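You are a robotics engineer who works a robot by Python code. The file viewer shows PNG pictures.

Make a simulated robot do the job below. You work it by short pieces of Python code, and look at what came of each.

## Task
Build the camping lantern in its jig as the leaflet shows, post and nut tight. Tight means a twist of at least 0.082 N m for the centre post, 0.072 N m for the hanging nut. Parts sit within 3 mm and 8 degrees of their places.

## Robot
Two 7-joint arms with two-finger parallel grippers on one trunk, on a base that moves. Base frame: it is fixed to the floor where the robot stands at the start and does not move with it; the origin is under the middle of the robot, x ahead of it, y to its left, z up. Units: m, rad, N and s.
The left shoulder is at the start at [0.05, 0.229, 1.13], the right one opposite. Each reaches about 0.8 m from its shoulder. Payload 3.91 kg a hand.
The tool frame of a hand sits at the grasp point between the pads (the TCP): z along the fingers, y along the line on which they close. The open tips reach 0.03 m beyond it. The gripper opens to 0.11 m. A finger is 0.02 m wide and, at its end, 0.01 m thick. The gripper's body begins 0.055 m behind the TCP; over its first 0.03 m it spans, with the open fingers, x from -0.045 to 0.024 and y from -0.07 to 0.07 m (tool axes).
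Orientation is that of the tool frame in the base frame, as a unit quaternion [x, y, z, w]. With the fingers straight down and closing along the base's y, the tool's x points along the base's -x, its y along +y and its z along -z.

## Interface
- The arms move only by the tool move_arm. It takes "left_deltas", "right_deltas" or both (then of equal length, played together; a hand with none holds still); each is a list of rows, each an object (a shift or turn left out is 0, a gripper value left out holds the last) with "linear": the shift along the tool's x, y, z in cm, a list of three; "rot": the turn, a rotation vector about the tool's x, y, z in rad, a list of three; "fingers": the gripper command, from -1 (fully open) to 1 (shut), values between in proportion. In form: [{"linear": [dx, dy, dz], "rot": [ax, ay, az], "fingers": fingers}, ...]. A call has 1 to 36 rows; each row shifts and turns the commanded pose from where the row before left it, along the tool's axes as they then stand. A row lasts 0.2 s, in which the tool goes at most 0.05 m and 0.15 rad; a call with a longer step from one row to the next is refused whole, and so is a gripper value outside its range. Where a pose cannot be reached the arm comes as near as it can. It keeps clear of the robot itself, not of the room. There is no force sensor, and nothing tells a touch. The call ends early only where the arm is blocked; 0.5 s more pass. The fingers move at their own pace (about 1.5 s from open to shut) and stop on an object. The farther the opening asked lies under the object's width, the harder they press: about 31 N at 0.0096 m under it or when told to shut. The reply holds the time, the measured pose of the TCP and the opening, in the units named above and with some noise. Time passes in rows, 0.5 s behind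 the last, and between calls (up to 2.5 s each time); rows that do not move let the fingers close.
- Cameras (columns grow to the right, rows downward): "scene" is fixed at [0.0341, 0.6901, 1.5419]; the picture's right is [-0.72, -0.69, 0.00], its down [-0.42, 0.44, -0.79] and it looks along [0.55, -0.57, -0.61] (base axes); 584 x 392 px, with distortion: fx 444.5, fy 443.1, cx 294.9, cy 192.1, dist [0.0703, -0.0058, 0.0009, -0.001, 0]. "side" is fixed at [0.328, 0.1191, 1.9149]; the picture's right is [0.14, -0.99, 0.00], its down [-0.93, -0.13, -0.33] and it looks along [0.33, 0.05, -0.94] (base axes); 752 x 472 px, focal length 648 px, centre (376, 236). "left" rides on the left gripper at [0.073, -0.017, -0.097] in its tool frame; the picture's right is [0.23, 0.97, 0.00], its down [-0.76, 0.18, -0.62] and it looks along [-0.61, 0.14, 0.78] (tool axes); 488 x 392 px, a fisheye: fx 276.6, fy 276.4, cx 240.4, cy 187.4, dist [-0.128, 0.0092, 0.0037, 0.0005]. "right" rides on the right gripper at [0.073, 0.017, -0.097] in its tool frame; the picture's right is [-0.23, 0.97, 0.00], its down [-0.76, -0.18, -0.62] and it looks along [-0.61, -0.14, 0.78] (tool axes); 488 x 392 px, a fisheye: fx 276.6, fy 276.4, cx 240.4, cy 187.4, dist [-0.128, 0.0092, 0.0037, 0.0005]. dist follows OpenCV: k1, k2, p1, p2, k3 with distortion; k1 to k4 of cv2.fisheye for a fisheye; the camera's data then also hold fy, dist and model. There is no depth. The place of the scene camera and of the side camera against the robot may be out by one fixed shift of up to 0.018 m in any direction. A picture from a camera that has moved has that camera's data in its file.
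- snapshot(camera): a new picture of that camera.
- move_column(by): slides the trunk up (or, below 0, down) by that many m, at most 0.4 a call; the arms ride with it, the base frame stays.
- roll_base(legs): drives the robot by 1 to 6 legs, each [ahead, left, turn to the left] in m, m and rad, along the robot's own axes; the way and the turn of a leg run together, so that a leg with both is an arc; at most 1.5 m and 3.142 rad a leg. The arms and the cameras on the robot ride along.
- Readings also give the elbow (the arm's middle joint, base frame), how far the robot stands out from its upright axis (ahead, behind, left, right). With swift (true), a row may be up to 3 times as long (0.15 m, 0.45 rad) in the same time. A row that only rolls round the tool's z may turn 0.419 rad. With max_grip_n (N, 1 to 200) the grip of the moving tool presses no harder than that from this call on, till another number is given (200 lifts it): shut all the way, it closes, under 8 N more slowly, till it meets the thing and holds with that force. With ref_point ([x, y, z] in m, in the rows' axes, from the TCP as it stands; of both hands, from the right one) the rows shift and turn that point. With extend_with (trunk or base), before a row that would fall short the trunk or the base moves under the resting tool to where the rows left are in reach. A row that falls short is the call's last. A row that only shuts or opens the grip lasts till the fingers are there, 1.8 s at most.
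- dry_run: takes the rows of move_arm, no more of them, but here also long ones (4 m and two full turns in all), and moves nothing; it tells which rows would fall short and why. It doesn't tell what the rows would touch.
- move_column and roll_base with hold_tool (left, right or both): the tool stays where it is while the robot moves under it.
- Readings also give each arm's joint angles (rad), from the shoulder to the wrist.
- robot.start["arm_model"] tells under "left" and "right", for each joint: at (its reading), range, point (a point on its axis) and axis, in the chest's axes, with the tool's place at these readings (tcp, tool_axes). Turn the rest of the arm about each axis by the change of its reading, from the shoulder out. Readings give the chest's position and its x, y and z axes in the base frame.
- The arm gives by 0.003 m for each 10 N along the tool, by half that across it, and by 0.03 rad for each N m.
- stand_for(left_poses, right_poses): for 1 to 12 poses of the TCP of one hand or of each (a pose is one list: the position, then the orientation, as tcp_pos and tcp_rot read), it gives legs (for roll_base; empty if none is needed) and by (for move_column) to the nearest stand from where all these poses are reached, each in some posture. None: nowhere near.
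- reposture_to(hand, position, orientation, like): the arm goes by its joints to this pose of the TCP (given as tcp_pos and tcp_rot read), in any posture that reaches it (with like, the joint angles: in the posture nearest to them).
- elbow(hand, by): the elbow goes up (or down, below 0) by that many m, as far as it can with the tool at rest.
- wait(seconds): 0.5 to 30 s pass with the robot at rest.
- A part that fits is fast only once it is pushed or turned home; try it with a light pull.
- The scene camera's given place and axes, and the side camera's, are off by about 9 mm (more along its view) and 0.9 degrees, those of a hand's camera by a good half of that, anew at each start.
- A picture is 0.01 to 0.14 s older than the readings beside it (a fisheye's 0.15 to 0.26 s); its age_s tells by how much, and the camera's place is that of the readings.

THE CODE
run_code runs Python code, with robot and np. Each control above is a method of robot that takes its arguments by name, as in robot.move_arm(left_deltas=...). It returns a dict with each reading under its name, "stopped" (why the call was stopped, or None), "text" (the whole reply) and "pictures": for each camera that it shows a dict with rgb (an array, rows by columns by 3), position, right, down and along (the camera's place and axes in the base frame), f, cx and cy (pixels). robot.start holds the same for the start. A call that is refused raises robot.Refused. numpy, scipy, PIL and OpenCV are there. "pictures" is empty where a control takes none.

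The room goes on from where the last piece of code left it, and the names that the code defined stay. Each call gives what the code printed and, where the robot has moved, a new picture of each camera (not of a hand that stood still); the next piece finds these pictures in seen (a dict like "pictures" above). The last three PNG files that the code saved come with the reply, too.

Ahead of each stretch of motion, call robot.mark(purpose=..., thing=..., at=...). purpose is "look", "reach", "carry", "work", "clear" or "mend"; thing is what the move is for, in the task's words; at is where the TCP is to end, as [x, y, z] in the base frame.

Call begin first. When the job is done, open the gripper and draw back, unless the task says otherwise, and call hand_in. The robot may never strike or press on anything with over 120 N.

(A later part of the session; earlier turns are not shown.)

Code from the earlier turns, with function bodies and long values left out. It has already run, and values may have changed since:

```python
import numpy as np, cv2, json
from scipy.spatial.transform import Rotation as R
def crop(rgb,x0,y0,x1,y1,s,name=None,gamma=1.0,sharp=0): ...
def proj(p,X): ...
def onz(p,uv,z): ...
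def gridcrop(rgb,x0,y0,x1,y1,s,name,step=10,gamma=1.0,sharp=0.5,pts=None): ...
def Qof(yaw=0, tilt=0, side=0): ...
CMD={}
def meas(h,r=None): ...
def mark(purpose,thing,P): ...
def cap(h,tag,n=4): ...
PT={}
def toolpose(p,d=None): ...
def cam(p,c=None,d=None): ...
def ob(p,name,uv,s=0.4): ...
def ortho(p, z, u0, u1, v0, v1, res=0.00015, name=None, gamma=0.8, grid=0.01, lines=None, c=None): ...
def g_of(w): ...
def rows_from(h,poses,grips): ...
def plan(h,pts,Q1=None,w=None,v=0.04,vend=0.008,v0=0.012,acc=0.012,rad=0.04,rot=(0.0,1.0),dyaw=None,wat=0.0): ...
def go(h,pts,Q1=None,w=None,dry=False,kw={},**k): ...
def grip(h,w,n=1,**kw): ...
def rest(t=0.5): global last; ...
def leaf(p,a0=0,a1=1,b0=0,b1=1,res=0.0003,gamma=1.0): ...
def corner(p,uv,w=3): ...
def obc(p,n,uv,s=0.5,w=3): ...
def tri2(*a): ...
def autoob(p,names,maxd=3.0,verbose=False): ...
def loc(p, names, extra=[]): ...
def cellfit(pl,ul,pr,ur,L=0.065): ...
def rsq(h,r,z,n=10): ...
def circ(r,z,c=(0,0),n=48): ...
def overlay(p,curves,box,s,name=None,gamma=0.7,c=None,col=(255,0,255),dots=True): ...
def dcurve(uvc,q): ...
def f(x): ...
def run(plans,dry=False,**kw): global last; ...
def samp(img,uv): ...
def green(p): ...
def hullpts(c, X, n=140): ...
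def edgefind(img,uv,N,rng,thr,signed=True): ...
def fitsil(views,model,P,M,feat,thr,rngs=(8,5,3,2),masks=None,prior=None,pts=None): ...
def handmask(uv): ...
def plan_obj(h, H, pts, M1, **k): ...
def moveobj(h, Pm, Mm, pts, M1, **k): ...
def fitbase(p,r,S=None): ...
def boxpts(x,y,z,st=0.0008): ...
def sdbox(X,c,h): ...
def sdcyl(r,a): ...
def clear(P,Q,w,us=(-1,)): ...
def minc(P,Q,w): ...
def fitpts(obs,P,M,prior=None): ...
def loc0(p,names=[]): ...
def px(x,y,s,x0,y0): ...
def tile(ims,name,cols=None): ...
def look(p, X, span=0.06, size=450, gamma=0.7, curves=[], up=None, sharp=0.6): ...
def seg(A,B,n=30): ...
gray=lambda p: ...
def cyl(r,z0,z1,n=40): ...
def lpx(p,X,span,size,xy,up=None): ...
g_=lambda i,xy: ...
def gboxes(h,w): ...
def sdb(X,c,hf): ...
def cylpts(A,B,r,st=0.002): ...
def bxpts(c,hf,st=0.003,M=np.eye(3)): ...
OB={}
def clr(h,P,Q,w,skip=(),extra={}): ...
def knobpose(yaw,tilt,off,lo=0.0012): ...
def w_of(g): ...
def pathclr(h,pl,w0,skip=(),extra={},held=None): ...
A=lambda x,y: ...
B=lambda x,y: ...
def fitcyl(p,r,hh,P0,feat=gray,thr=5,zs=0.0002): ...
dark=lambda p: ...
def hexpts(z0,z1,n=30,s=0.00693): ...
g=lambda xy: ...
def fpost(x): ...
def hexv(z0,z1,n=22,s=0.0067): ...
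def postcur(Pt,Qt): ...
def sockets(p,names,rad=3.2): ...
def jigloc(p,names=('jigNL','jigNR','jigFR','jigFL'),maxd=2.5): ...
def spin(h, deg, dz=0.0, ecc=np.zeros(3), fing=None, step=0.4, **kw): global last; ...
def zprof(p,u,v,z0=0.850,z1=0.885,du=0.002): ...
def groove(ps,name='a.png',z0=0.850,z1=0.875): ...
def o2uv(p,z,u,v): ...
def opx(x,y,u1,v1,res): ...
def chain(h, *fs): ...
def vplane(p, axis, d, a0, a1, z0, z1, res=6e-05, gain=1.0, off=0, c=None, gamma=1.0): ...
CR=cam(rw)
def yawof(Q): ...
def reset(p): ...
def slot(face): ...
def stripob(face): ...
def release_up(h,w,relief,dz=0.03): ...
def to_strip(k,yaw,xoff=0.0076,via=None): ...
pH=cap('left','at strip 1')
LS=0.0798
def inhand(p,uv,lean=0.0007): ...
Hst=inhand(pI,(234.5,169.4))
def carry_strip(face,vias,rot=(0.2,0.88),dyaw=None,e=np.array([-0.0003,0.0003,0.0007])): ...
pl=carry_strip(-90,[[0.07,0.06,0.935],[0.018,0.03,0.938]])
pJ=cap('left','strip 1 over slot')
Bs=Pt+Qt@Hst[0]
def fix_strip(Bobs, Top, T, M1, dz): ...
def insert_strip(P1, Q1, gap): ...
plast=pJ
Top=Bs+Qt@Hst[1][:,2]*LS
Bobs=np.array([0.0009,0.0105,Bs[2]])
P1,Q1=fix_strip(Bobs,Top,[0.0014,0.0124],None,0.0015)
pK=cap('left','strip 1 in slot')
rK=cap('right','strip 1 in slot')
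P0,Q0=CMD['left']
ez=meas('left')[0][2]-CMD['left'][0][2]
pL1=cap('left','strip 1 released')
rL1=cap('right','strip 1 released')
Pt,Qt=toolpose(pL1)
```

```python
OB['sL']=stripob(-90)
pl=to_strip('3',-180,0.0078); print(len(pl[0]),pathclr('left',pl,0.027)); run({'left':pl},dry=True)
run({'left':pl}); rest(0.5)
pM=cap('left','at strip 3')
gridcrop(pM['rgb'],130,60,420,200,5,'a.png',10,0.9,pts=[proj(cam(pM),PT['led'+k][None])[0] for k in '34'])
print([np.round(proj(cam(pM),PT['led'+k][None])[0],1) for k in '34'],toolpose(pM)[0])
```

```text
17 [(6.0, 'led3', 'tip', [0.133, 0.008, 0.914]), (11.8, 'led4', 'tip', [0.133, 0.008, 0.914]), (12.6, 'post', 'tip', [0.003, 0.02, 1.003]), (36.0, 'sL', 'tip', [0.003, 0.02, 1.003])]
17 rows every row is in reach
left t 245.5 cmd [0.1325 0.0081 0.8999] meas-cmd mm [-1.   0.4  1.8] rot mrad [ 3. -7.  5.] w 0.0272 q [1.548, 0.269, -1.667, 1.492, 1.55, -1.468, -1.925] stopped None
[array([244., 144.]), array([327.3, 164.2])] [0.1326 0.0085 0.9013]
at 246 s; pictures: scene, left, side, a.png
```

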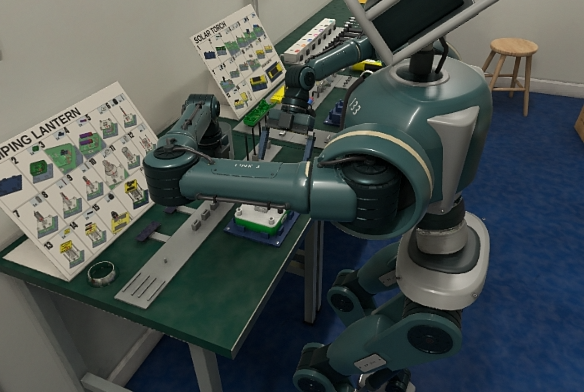

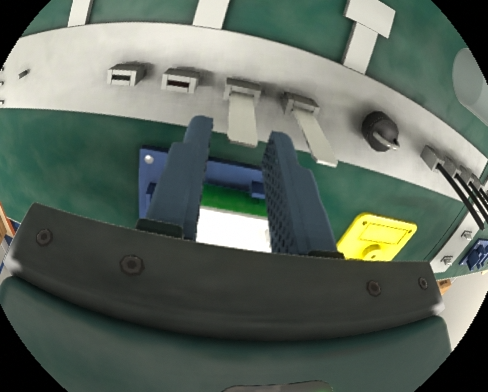

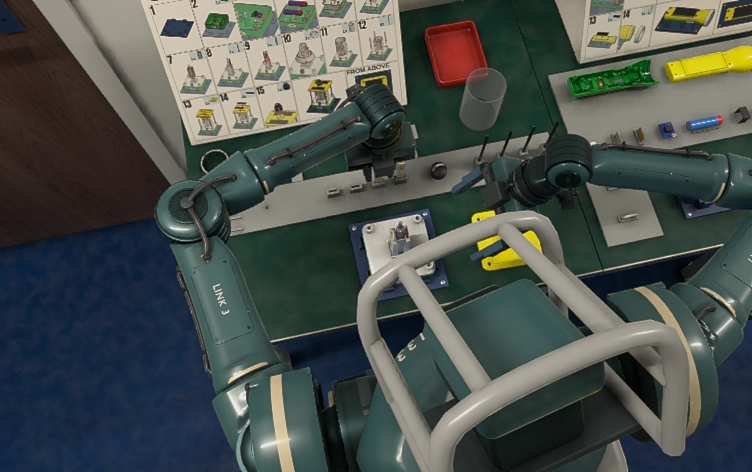

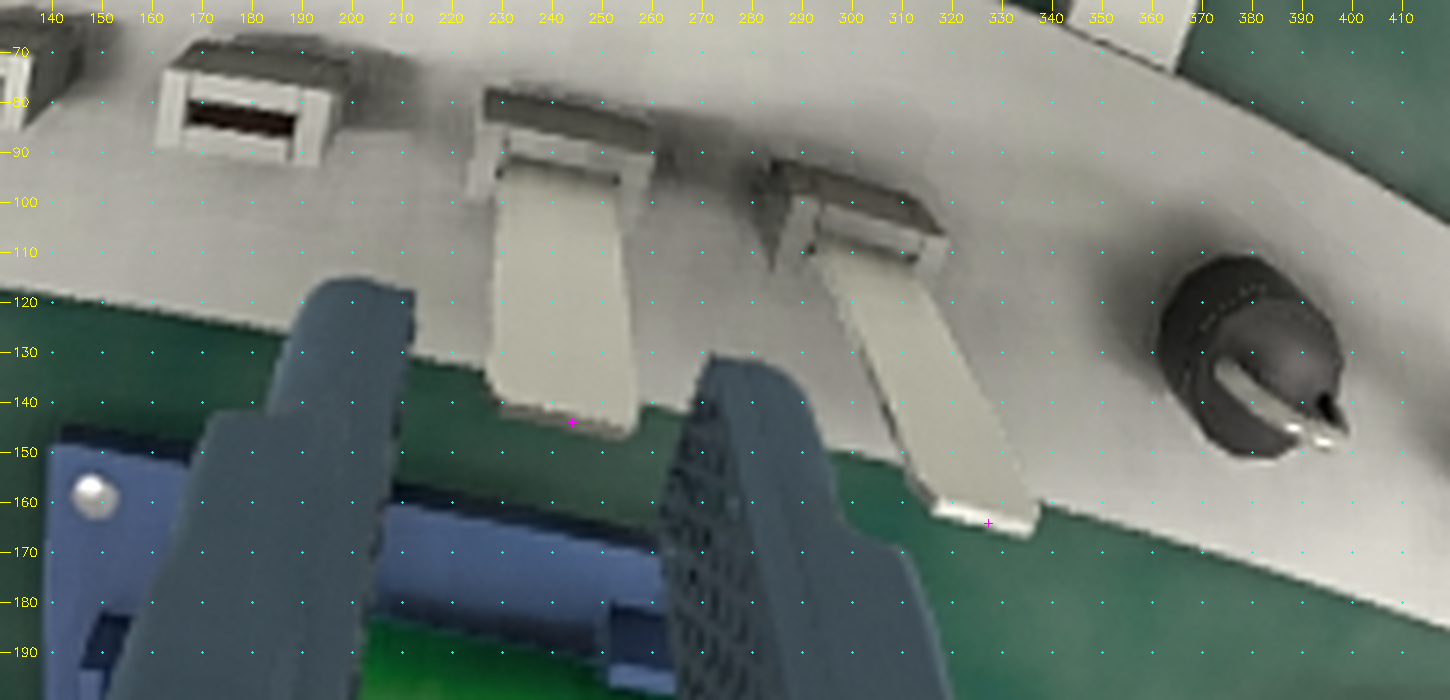

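```python
ob(pM,'led3',(242.3,143.6),0.5); ob(pM,'led4',(326,163.5),0.5); jigloc(pM,('jigFL',))
Pt,Qt=toolpose(pM); X=onz(cam(pM),np.array([242.3,143.6]),0.8857)[0]; Lt=Qt.T@(X-Pt); print(X*1e3,Lt*1e3)
d=Qt@np.array([Lt[0]-0.0077,Lt[1],0]); print(d*1e3)
P0,Q0=CMD['left']
if np.linalg.norm(d)>0.0005: go('left',[P0+d*0.85],Q0,w=0.02,v=0.001,v0=0.001,vend=0.001)
grip('left',0,1,max_grip_n=15); rest(0.5)
pN=cap('left','strip 3 gripped')
gridcrop(pN['rgb'],130,60,420,200,5,'a.png',10,0.9)
```

```text
jigFL [-1.8 -3. ]; 
tool [132.2   7.6 901.2] fit-cmd [-0.3 -0.5  1.3] rot [ 2.2 -5.3  6.1] rms 0.94
[138.8303   7.4413 885.7   ] [ 6.5447  0.2189 15.5044]
[-1.1539 -0.2259 -0.0066]
left t 246.7 cmd [0.1316 0.0079 0.8999] meas-cmd mm [-1.   0.1  1.3] rot mrad [ 3. -7.  5.] w 0.02 q [1.548, 0.271, -1.669, 1.496, 1.548, -1.466, -1.92] stopped None
left t 247.6 cmd [0.1316 0.0079 0.8999] meas-cmd mm [-1.1  0.1  1.2] rot mrad [ 3. -7.  3.] w 0.0134 q [1.548, 0.269, -1.669, 1.496, 1.548, -1.466, -1.92] stopped None
at 248 s; pictures: scene, left, side, a.png
```

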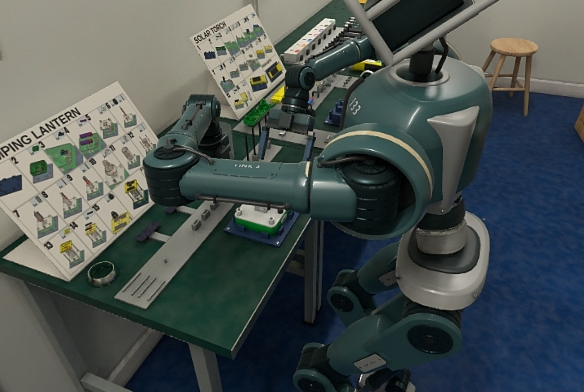

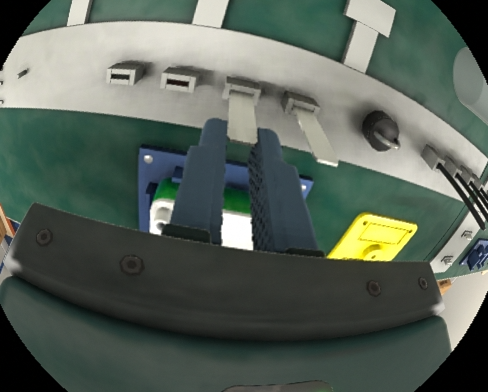

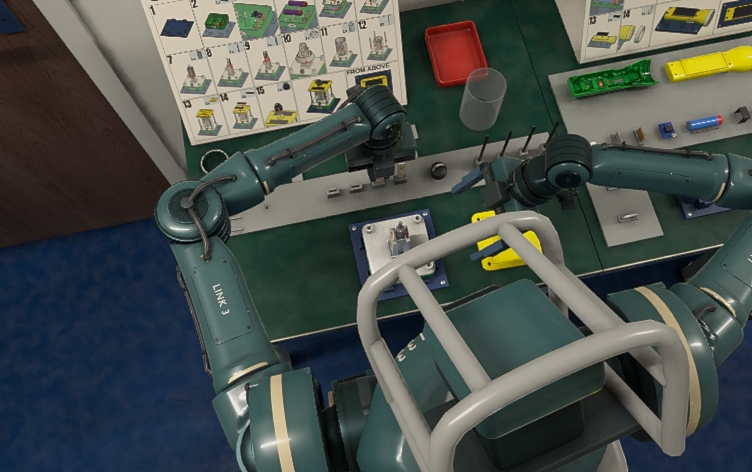

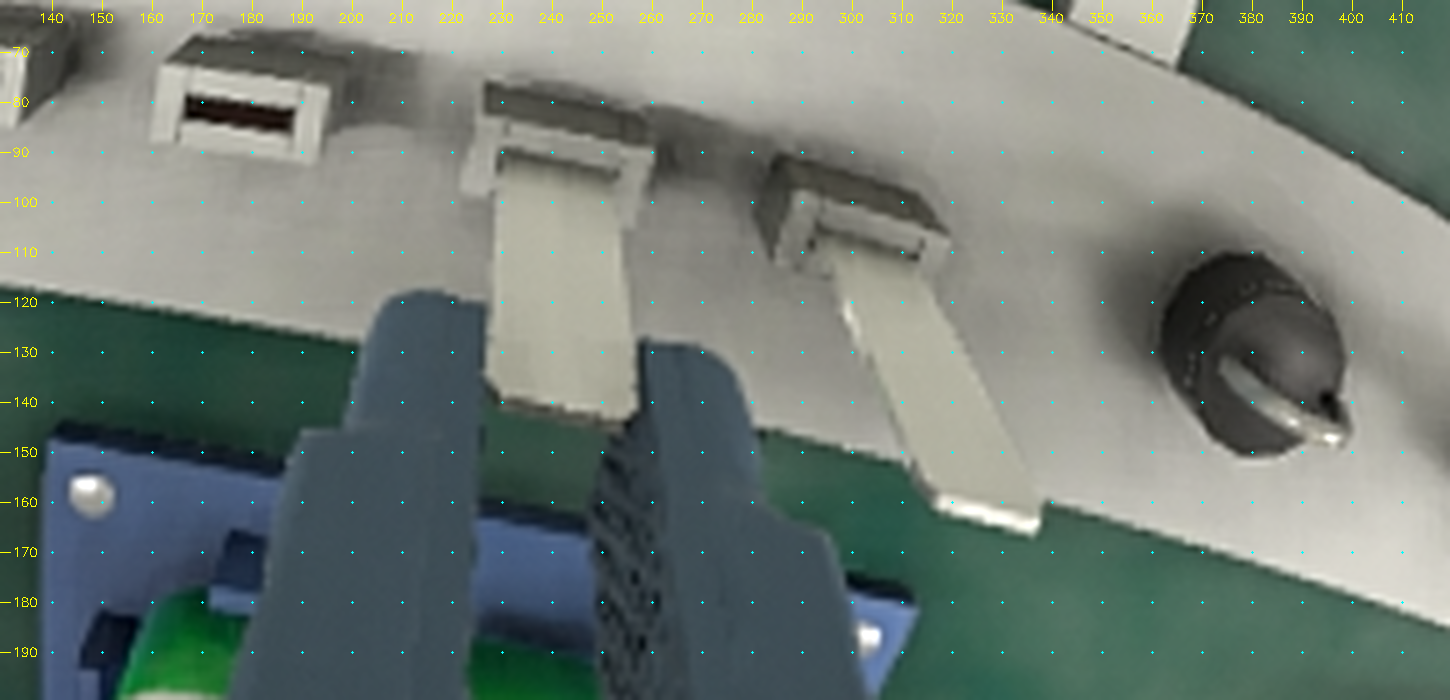

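```python
ob(pN,'led3',(242.3,142.6),0.5); ob(pN,'led4',(327,162.6),0.5); loc(pN,[])
Hst=inhand(pN,(242.3,142.6),0.0016); del OB['led3']
SK=np.array([0.0014,0.0016,0.9152])
pl=carry_strip(180,[[0.08,0.008,0.935],[0.035,0.002,0.936]],rot=(0.05,0.9),dyaw=np.radians(179),e=np.array([-0.001,0,0.0007]))
run({'left':pl},dry=True)
```

```text
tool [131.5   7.6 900.5] fit-cmd [-0.  -0.3  0.6] rot [ 2.5 -6.9  3.3] rms 0.22
top in tool [ 7.401  -0.0049 14.8421] bottom [ 8.4487  0.     94.6349]
[([0.14, 0.008, 0.816], -180), ([0.14, 0.008, 0.835], -180), ([0.14, 0.008, 0.85], -175), ([0.14, 0.008, 0.858], -167), ([0.14, 0.008, 0.866], -160), ([0.14, 0.008, 0.874], -152), ([0.14, 0.008, 0.882], -144), ([0.14, 0.008, 0.889], -136), ([0.14, 0.008, 0.897], -129), ([0.138, 0.008, 0.905], -121), ([0.134, 0.008, 0.911], -113), ([0.128, 0.008, 0.916], -105), ([0.121, 0.008, 0.919], -97), ([0.114, 0.008, 0.922], -90), ([0.107, 0.008, 0.925], -82), ([0.099, 0.008, 0.928], -74), ([0.092, 0.008, 0.93], -66), ([0.085, 0.008, 0.932], -58), ([0.077, 0.007, 0.934], -51), ([0.069, 0.006, 0.935], -43), ([0.062, 0.006, 0.935], -35), ([0.054, 0.005, 0.936], -27), ([0.046, 0.004, 0.936], -19), ([0.038, 0.003, 0.935], -12), ([0.031, 0.002, 0.934], -4), ([0.018, 0.001, 0.928], -1), ([0.014, 0.001, 0.919], -1)]
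strip [(np.float64(4.0), 'sink'), (np.float64(4.7), 'post'), (np.float64(5.1), 'sR'), (np.float64(5.3), 'sL')]
hand [(12.8, 'post', 'tip', [0.021, 0.002, 1.014]), (18.1, 'led4', 'tip', [0.132, 0.008, 0.911]), (47.2, 'sL', 'tip', [0.021, 0.002, 1.014]), (47.2, 'sR', 'tip', [0.021, 0.002, 1.014])]
27 rows every row is in reach
at 248 s; pictures: scene, side
```

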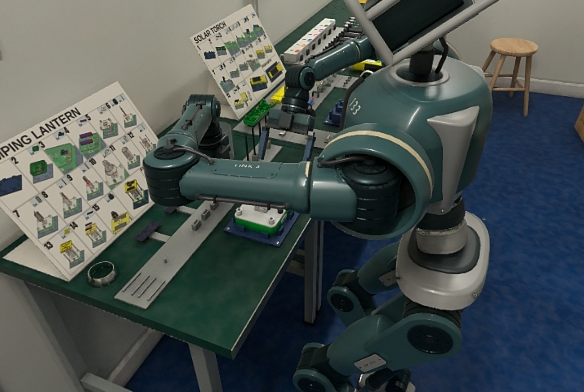

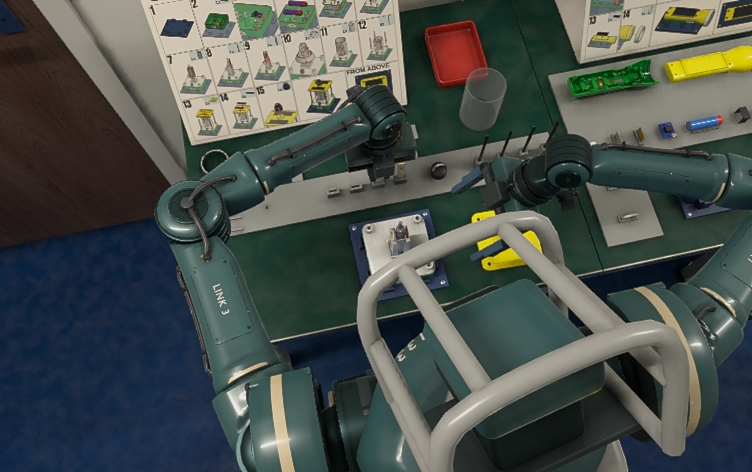

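```python
run({'left':pl}); rest(0.5)
pO=cap('left','strip 3 over slot'); rO=cap('right','strip 3 over slot'); jigloc(pO)
Pt,Qt=toolpose(pO); Bs=Pt+Qt@Hst[0]; print(Bs*1e3,slot(180)[0]*1e3)
tile([ortho(pO,z,-0.016,0.026,-0.018,0.02,0.00006,None,1.0,0.002) for z in(0.9152,Bs[2])],'a.png')
tile([vplane(rO,1,v,-0.004,0.026,0.905,0.947,0.00006,1.3,10,c=dict(CR,rgb=rO['rgb'])) for v in(-0.0126,-0.0054)],'b.png'); print(CR['position'])
```

```text
left t 253.9 cmd [0.0208 0.0015 1.0142] meas-cmd mm [-0.6 -0.4  2.3] rot mrad [ 4. -3. -5.] w 0.0129 q [1.902, 0.333, -1.669, 1.911, 1.855, -1.482, 1.52] stopped None
jigFR [-0.3  1. ]; jigFL [ 0.2 -0.2]; 
tool [  20.1    1.5 1015.5] fit-cmd [-0.7 -0.   1.3] rot [-1.8 -3.4  1.4] rms 0.41
[ 13.1998   1.2094 920.7395] [ 12.5983   1.4045 915.2   ]
[-0.0155 -0.2457  0.9703]
at 254 s; pictures: scene, left, side, a.png, b.png
```

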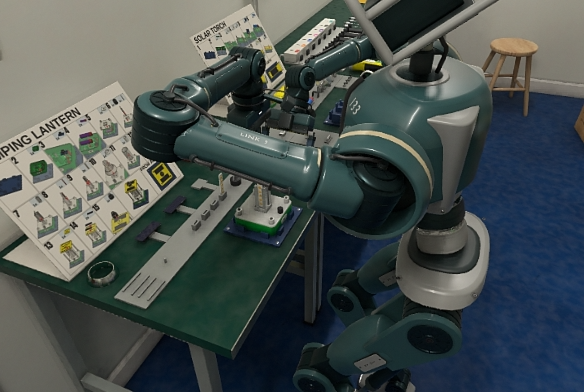

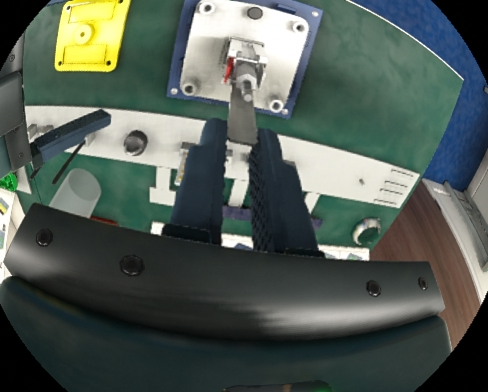

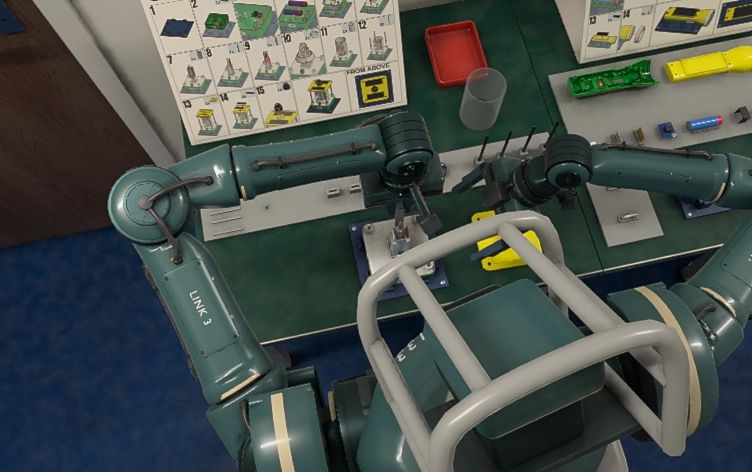

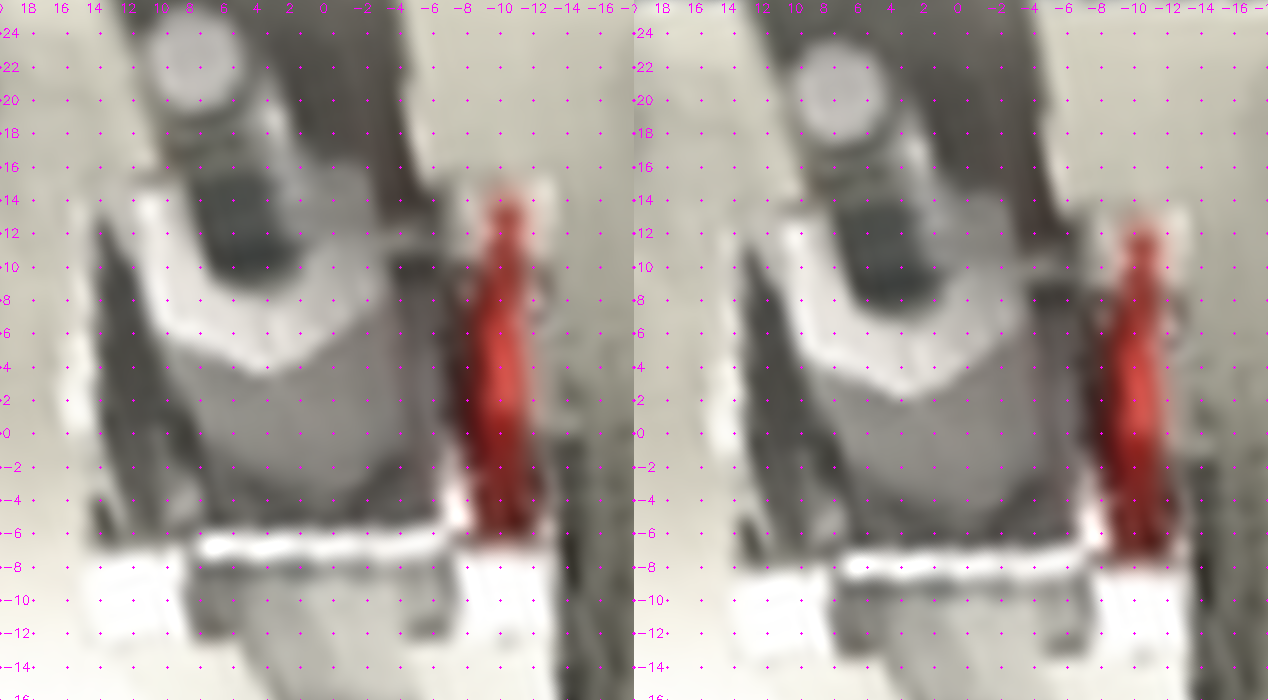

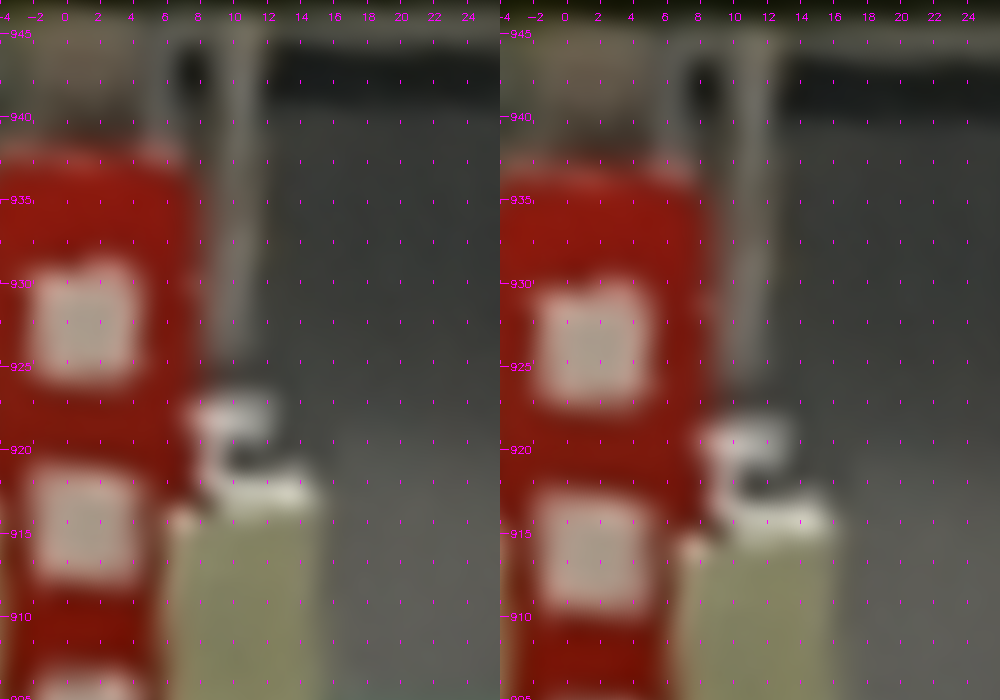

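```python
plast=pO
Top=Bs+Qt@Hst[1][:,2]*LS; Bobs=np.array([0.01165,0.00135,Bs[2]]); print(Top*1e3)
P1,Q1=fix_strip(Bobs,Top,[0.0128,0.0006],None,0.0015)
pl=chain('left',lambda:plan('left',[P1],Q1,v=0.0012,v0=0.0012,vend=0.0012),lambda:plan('left',[P1-[0,0,0.0095]],Q1,v=0.004,v0=0.003,vend=0.003))
run({'left':pl})
ez=meas('left')[0][2]-CMD['left'][0][2]
if ez<0.0028: go('left',[[P1[0],P1[1],0.9705]],Q1,v=0.012,v0=0.006,vend=0.005)
rest(0.5)
pP=cap('left','strip 3 in slot'); rP=cap('right','strip 3 in slot'); jigloc(pP)
tile([vplane(rP,1,-0.0095,-0.01,0.036,0.895,0.947,0.00007,1.3,10,c=dict(CR,rgb=rP['rgb'])),crop(pP['rgb'],185,60,300,180,6,None,1.0,0.5)],'a.png')
```

```text
[  12.9279    1.3539 1000.5389]
turn deg [ 0.0028 -0.9174  0.    ] shift [-0.3684 -0.7546 -1.3771]
left t 255.8 cmd [0.0204 0.0008 1.0034] meas-cmd mm [-2.1 -0.4  1.6] rot mrad [-3. -2.  1.] w 0.0129 q [1.887, 0.335, -1.686, 1.934, 1.815, -1.454, 1.545] stopped None
left t 257.1 cmd [0.0204 0.0008 0.9705] meas-cmd mm [-1.2 -1.1  2. ] rot mrad [-3. -2.  1.] w 0.0129 q [1.843, 0.326, -1.747, 1.948, 1.749, -1.393, 1.562] stopped None
jigFR [-1.2 -0.6]; jigFL [-1.9 -1.1]; 
tool [ 20.2   1.6 971.8] fit-cmd [-0.3  0.8  1.3] rot [-1.3 -2.   0.5] rms 0.28
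at 258 s; pictures: scene, left, side, a.png
```

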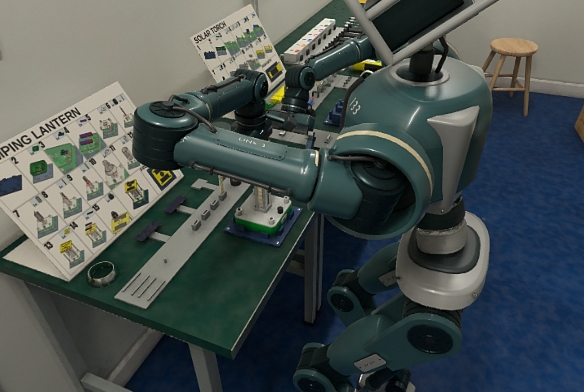

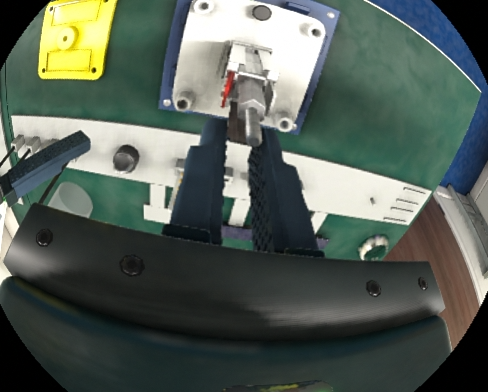

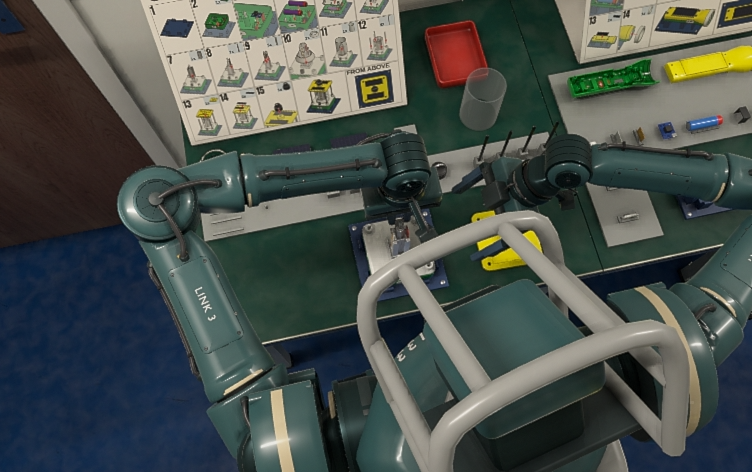

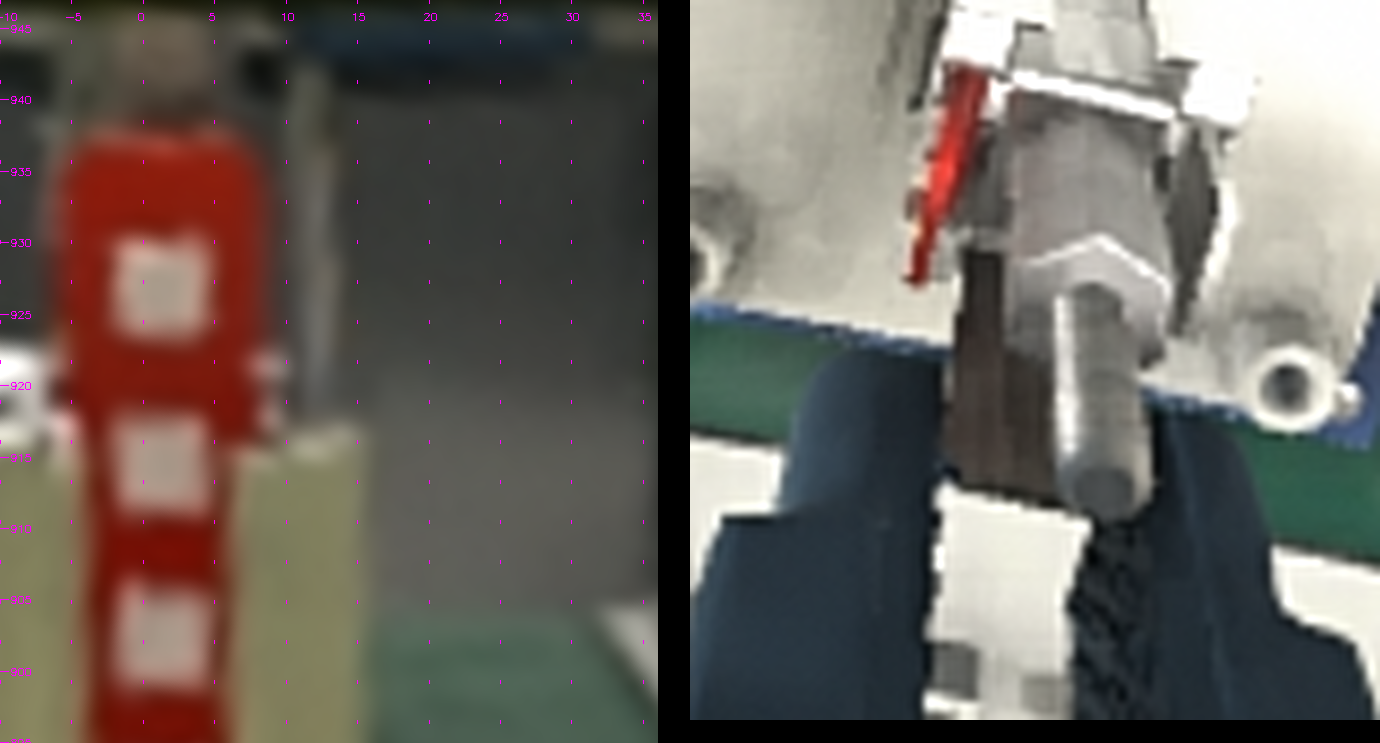

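```python
P0,Q0=CMD['left']
mark('work','white LED strip',[P0[0],P0[1],0.951])
go('left',[[P0[0],P0[1],0.9462]],Q0,v=0.007,v0=0.005,vend=0.002)
zz=meas('left')[0][2]; print(zz)
if 0.9492<zz<0.9528:
    mark('clear','white LED strip',CMD['left'][0]+[0,0,0.035])
    run({'left':release_up('left',0.027,0.004)},max_grip_n=200)
rest(0.5)
pQ=cap('left','strip 3 released'); rQ=cap('right','strip 3 released'); jigloc(pQ)
tile([vplane(rQ,1,-0.0055,-0.02,0.026,0.895,0.947,0.00007,1.3,10,c=dict(CR,rgb=rQ['rgb'])),crop(pQ['rgb'],185,60,300,180,6,None,1.0,0.5)],'a.png')
```

```text
left t 258.8 cmd [0.0204 0.0008 0.9462] meas-cmd mm [-0.9 -0.2  6.8] rot mrad [-0. -9. -1.] w 0.0129 q [1.806, 0.319, -1.778, 1.951, 1.696, -1.365, 1.578] stopped None
0.953
jigFR [ 0.4 -0.2]; jigFL [ 2.1 -0.1]; 
tool [ 20.6  -0.2 951.4] fit-cmd [ 0.1 -1.   5.2] rot [-0.3 -5.7  1.1] rms 0.58
at 259 s; pictures: scene, left, side, a.png
```

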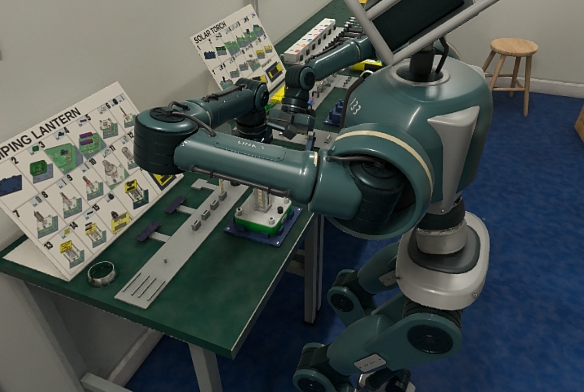

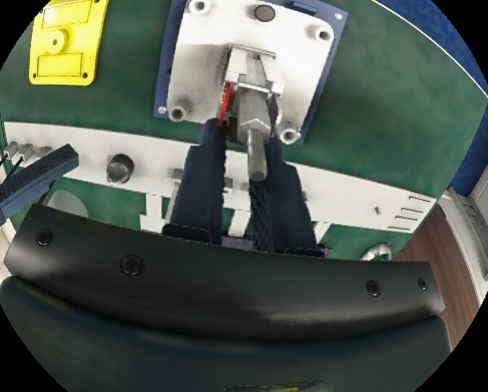

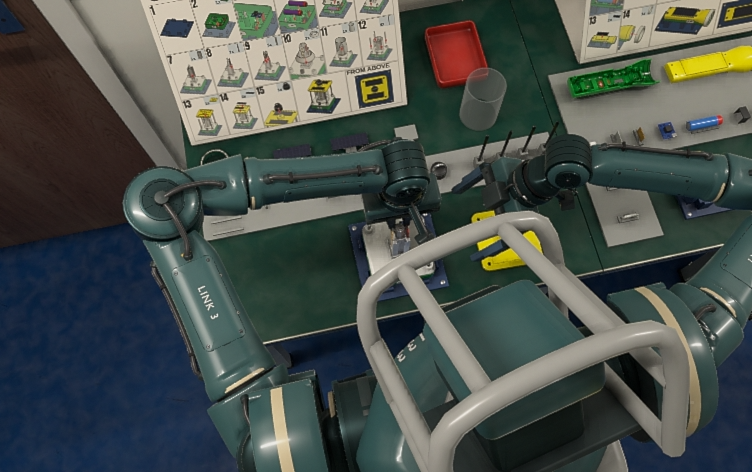

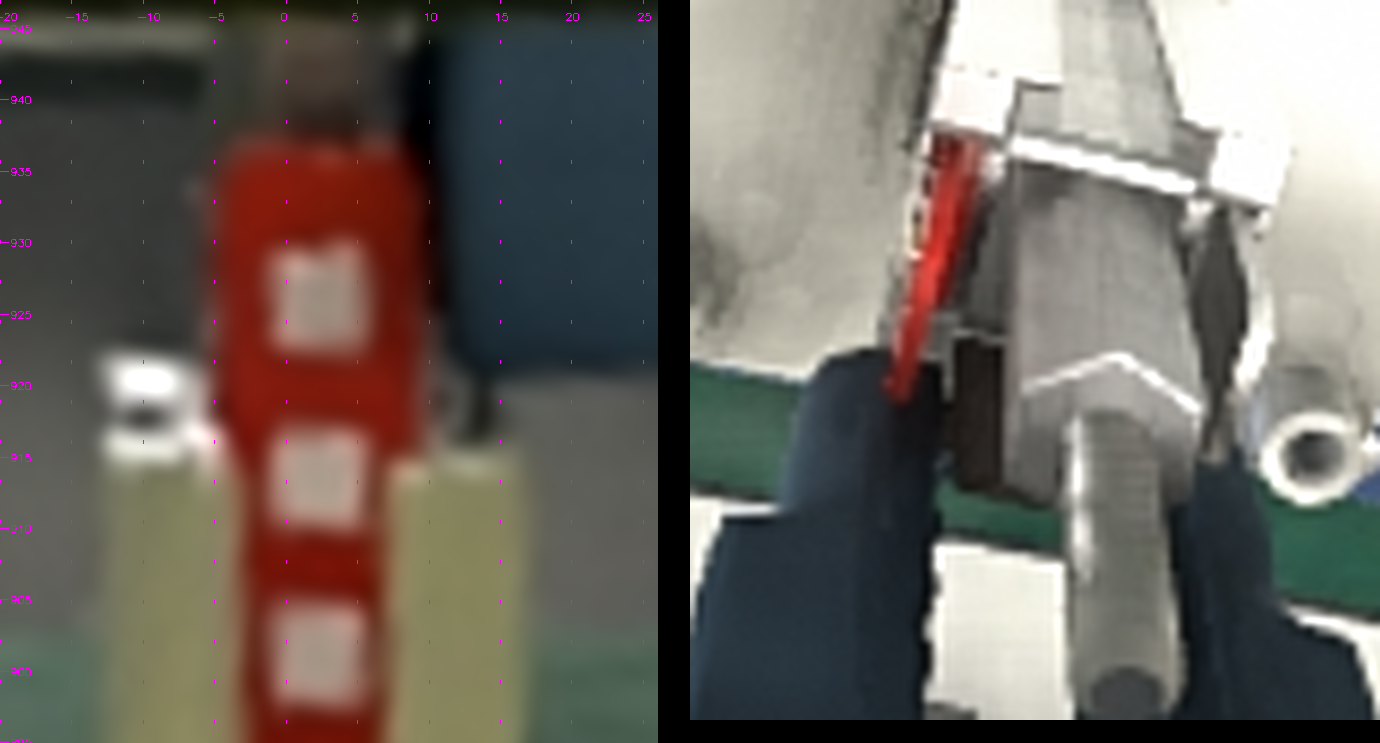

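```python
mark('clear','white LED strip',CMD['left'][0]+[0,0,0.035])
run({'left':release_up('left',0.027,0.0045)},max_grip_n=200)
rest(0.5)
pQ=cap('left','strip 3 released'); rQ=cap('right','strip 3 released'); jigloc(pQ)
tile([vplane(rQ,1,-0.0055,-0.02,0.026,0.895,0.947,0.00007,1.3,10,c=dict(CR,rgb=rQ['rgb'])),crop(pQ['rgb'],185,40,300,160,6,None,1.0,0.5)],'a.png')
OB['sB']=stripob(180)
pl=to_strip('4',0,0.0080); print(len(pl[0]),pathclr('left',pl,0.027)); run({'left':pl},dry=True)
```

```text
left t 261.4 cmd [0.0204 0.0008 0.9807] meas-cmd mm [-2.2 -0.6  0.7] rot mrad [ 0. -5.  1.] w 0.027 q [1.85, 0.33, -1.723, 1.951, 1.761, -1.417, 1.566] stopped None
jigFR [0.5 0.1]; jigFL [-0.8 -1. ]; 
tool [ 19.1   0.9 981.9] fit-cmd [-1.3  0.1  1.2] rot [ 0.  -5.4  1.1] rms 0.53
10 [(6.0, 'led4', 'tip', [0.132, -0.034, 0.914]), (13.2, 'post', 'tip', [0.02, 0.001, 1.005]), (37.5, 'sL', 'tip', [0.02, 0.001, 1.005]), (37.6, 'sR', 'tip', [0.02, 0.001, 1.005])]
10 rows every row is in reach
at 262 s; pictures: scene, left, side, a.png
```

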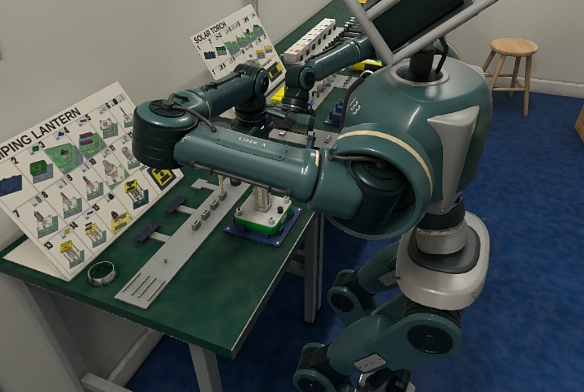

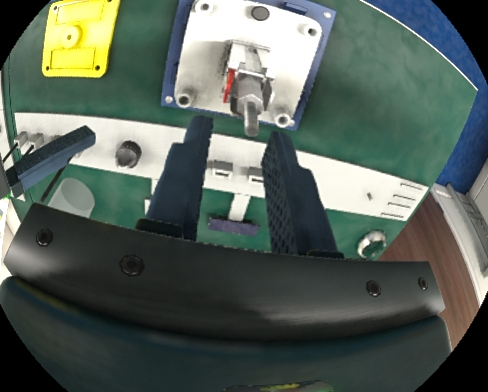

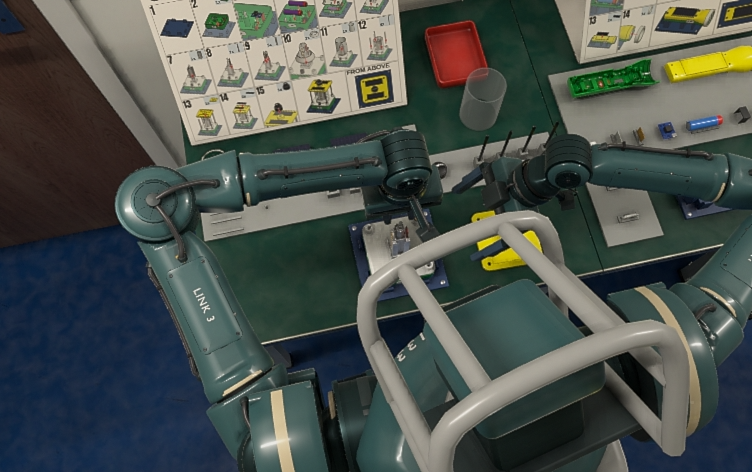

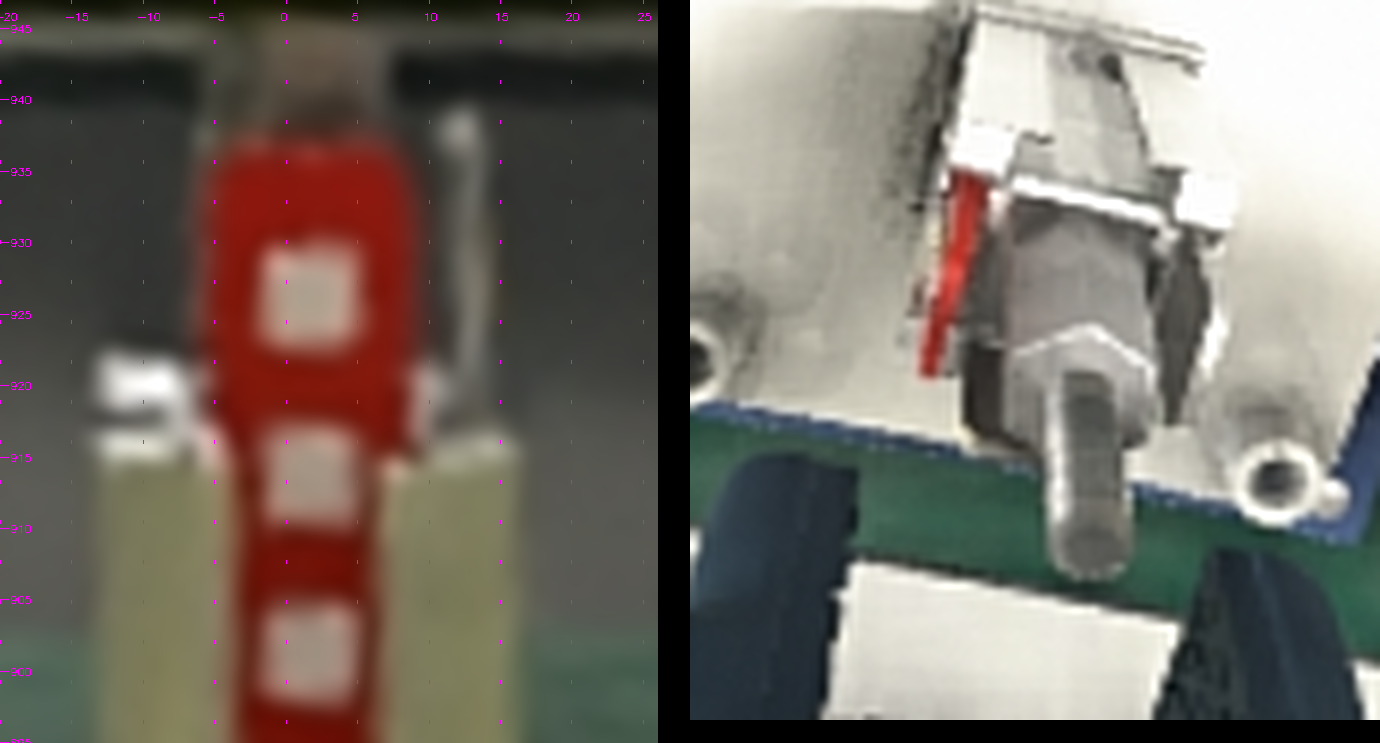

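```python
G=PT['led4']+[-0.008,0,0.015]; Ge=G-np.array([-0.0010,0,0.0008]); P0,Q0=CMD['left']
pl=chain('left',lambda:plan('left',[P0+[0.02,-0.004,0.006],Ge+[-0.015,0.004,0.07],Ge+[0,0,0.022]],Qof(0),w=0.027,v=0.035,v0=0.012,vend=0.012,rad=0.025),lambda:plan('left',[Ge],Qof(0),v=0.01,v0=0.009,vend=0.004))
print(len(pl[0]),pathclr('left',pl,0.027)); run({'left':pl},dry=True)
run({'left':pl}); rest(0.5)
pR_=cap('left','at strip 4')
gridcrop(pR_['rgb'],110,60,400,200,5,'a.png',10,0.9,pts=[proj(cam(pR_),PT['led'+k][None])[0] for k in '4'])
print([np.round(proj(cam(pR_),PT['led'+k][None])[0],1) for k in '4'],toolpose(pR_)[0])
```

```text
9 [(6.5, 'led4', 'tip', [0.132, -0.034, 0.914]), (20.9, 'post', 'tip', [0.036, -0.003, 0.984]), (21.1, 'sB', 'tip', [0.036, -0.003, 0.984]), (24.5, 'sL', 'tip', [0.036, -0.003, 0.984])]
9 rows every row is in reach
left t 264.0 cmd [ 0.1318 -0.0342  0.8998] meas-cmd mm [-1.7 -0.6  3.2] rot mrad [-1. -4. -3.] w 0.027 q [1.667, 0.124, -1.82, 1.395, 1.703, -1.353, 1.23] stopped None
[array([235. , 168.8])] [ 0.1303 -0.0345  0.9026]
at 265 s; pictures: scene, left, side, a.png
```

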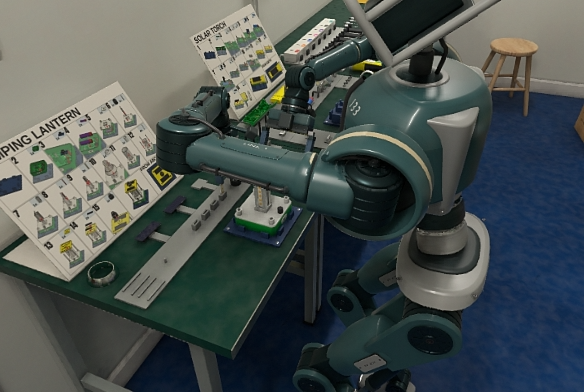

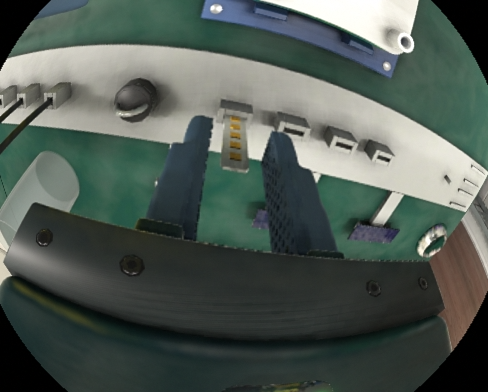

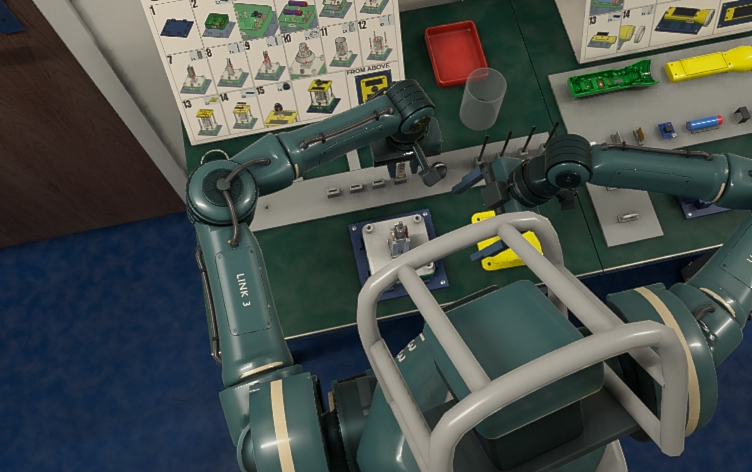

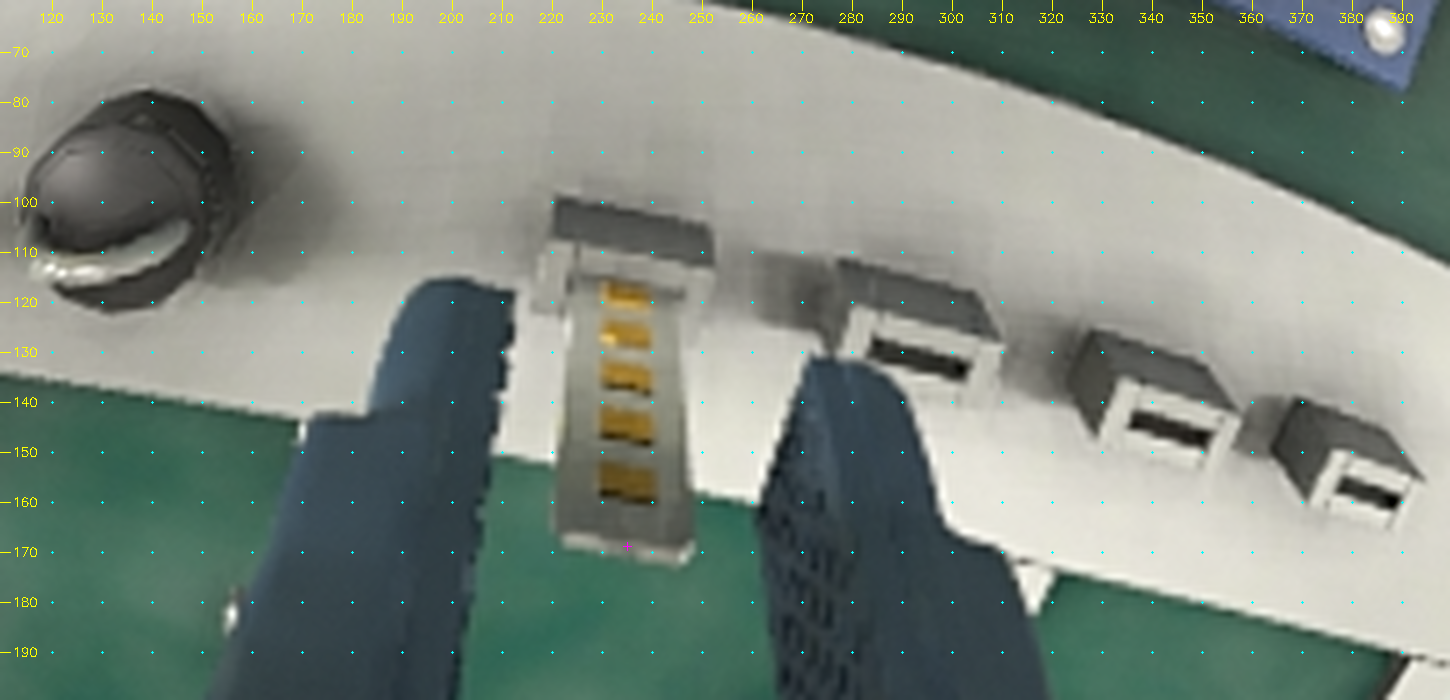

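```python
ob(pR_,'led4',(234.5,169.2),0.5); jigloc(pR_,('jigFL','jigFR'))
Pt,Qt=toolpose(pR_); X=onz(cam(pR_),np.array([234.5,169.2]),0.8857)[0]; Lt=Qt.T@(X-Pt); print(X*1e3,Lt*1e3)
# direct comparison with the view of strip 1
a=gray(pH)[95:175,215:255]; b=gray(pR_)[95:175,215:255]
for nm,(y0,y1) in dict(holder=(0,20),mid=(25,55),top=(55,80)).items(): print(nm,np.round(cv2.phaseCorrelate(a[y0:y1].astype(np.float64),b[y0:y1].astype(np.float64))[0],2))
```

```text
jigFL [-0.4 -0.7]; jigFR [2.1 0.4]; 
tool [130.2 -34.7 903. ] fit-cmd [-1.6 -0.5  3.1] rot [-0.4 -4.9 -3.3] rms 0.92
[139.2058 -34.4512 885.7   ] [-8.9147  0.2843 17.2972]
holder [0.74 0.8 ]
mid [0.31 0.11]
top [-0.31  0.48]
at 265 s; pictures: none, as the robot has not moved
```

```python
d=Qt@np.array([Lt[0]+0.0077,Lt[1],Lt[2]-0.0152]); print(d*1e3)
P0,Q0=CMD['left']
go('left',[P0+d],Q0,w=0.02,v=0.0013,v0=0.0013,vend=0.0013)
grip('left',0,1,max_grip_n=15); rest(0.5)
pS=cap('left','strip 4 gripped'); jigloc(pS,('jigFL','jigFR'))
gridcrop(pS['rgb'],110,60,400,200,5,'a.png',10,0.9)
```

```text
[ 1.2259  0.2794 -2.0913]
left t 265.4 cmd [ 0.1331 -0.0339  0.8977] meas-cmd mm [-1.7 -0.4  3.1] rot mrad [-1. -4. -3.] w 0.0204 q [1.66, 0.12, -1.822, 1.388, 1.7, -1.351, 1.227] stopped None
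left t 266.3 cmd [ 0.1331 -0.0339  0.8977] meas-cmd mm [-1.7 -0.5  3. ] rot mrad [ 1. -6. -7.] w 0.0134 q [1.66, 0.12, -1.822, 1.386, 1.7, -1.351, 1.227] stopped None
jigFL [-0.  0.]; jigFR [2.3 0.9]; 
tool [131.7 -36.  901.6] fit-cmd [-1.3 -2.1  3.9] rot [ 0.5 -4.8 -5.2] rms 0.37
at 267 s; pictures: scene, left, side, a.png
```

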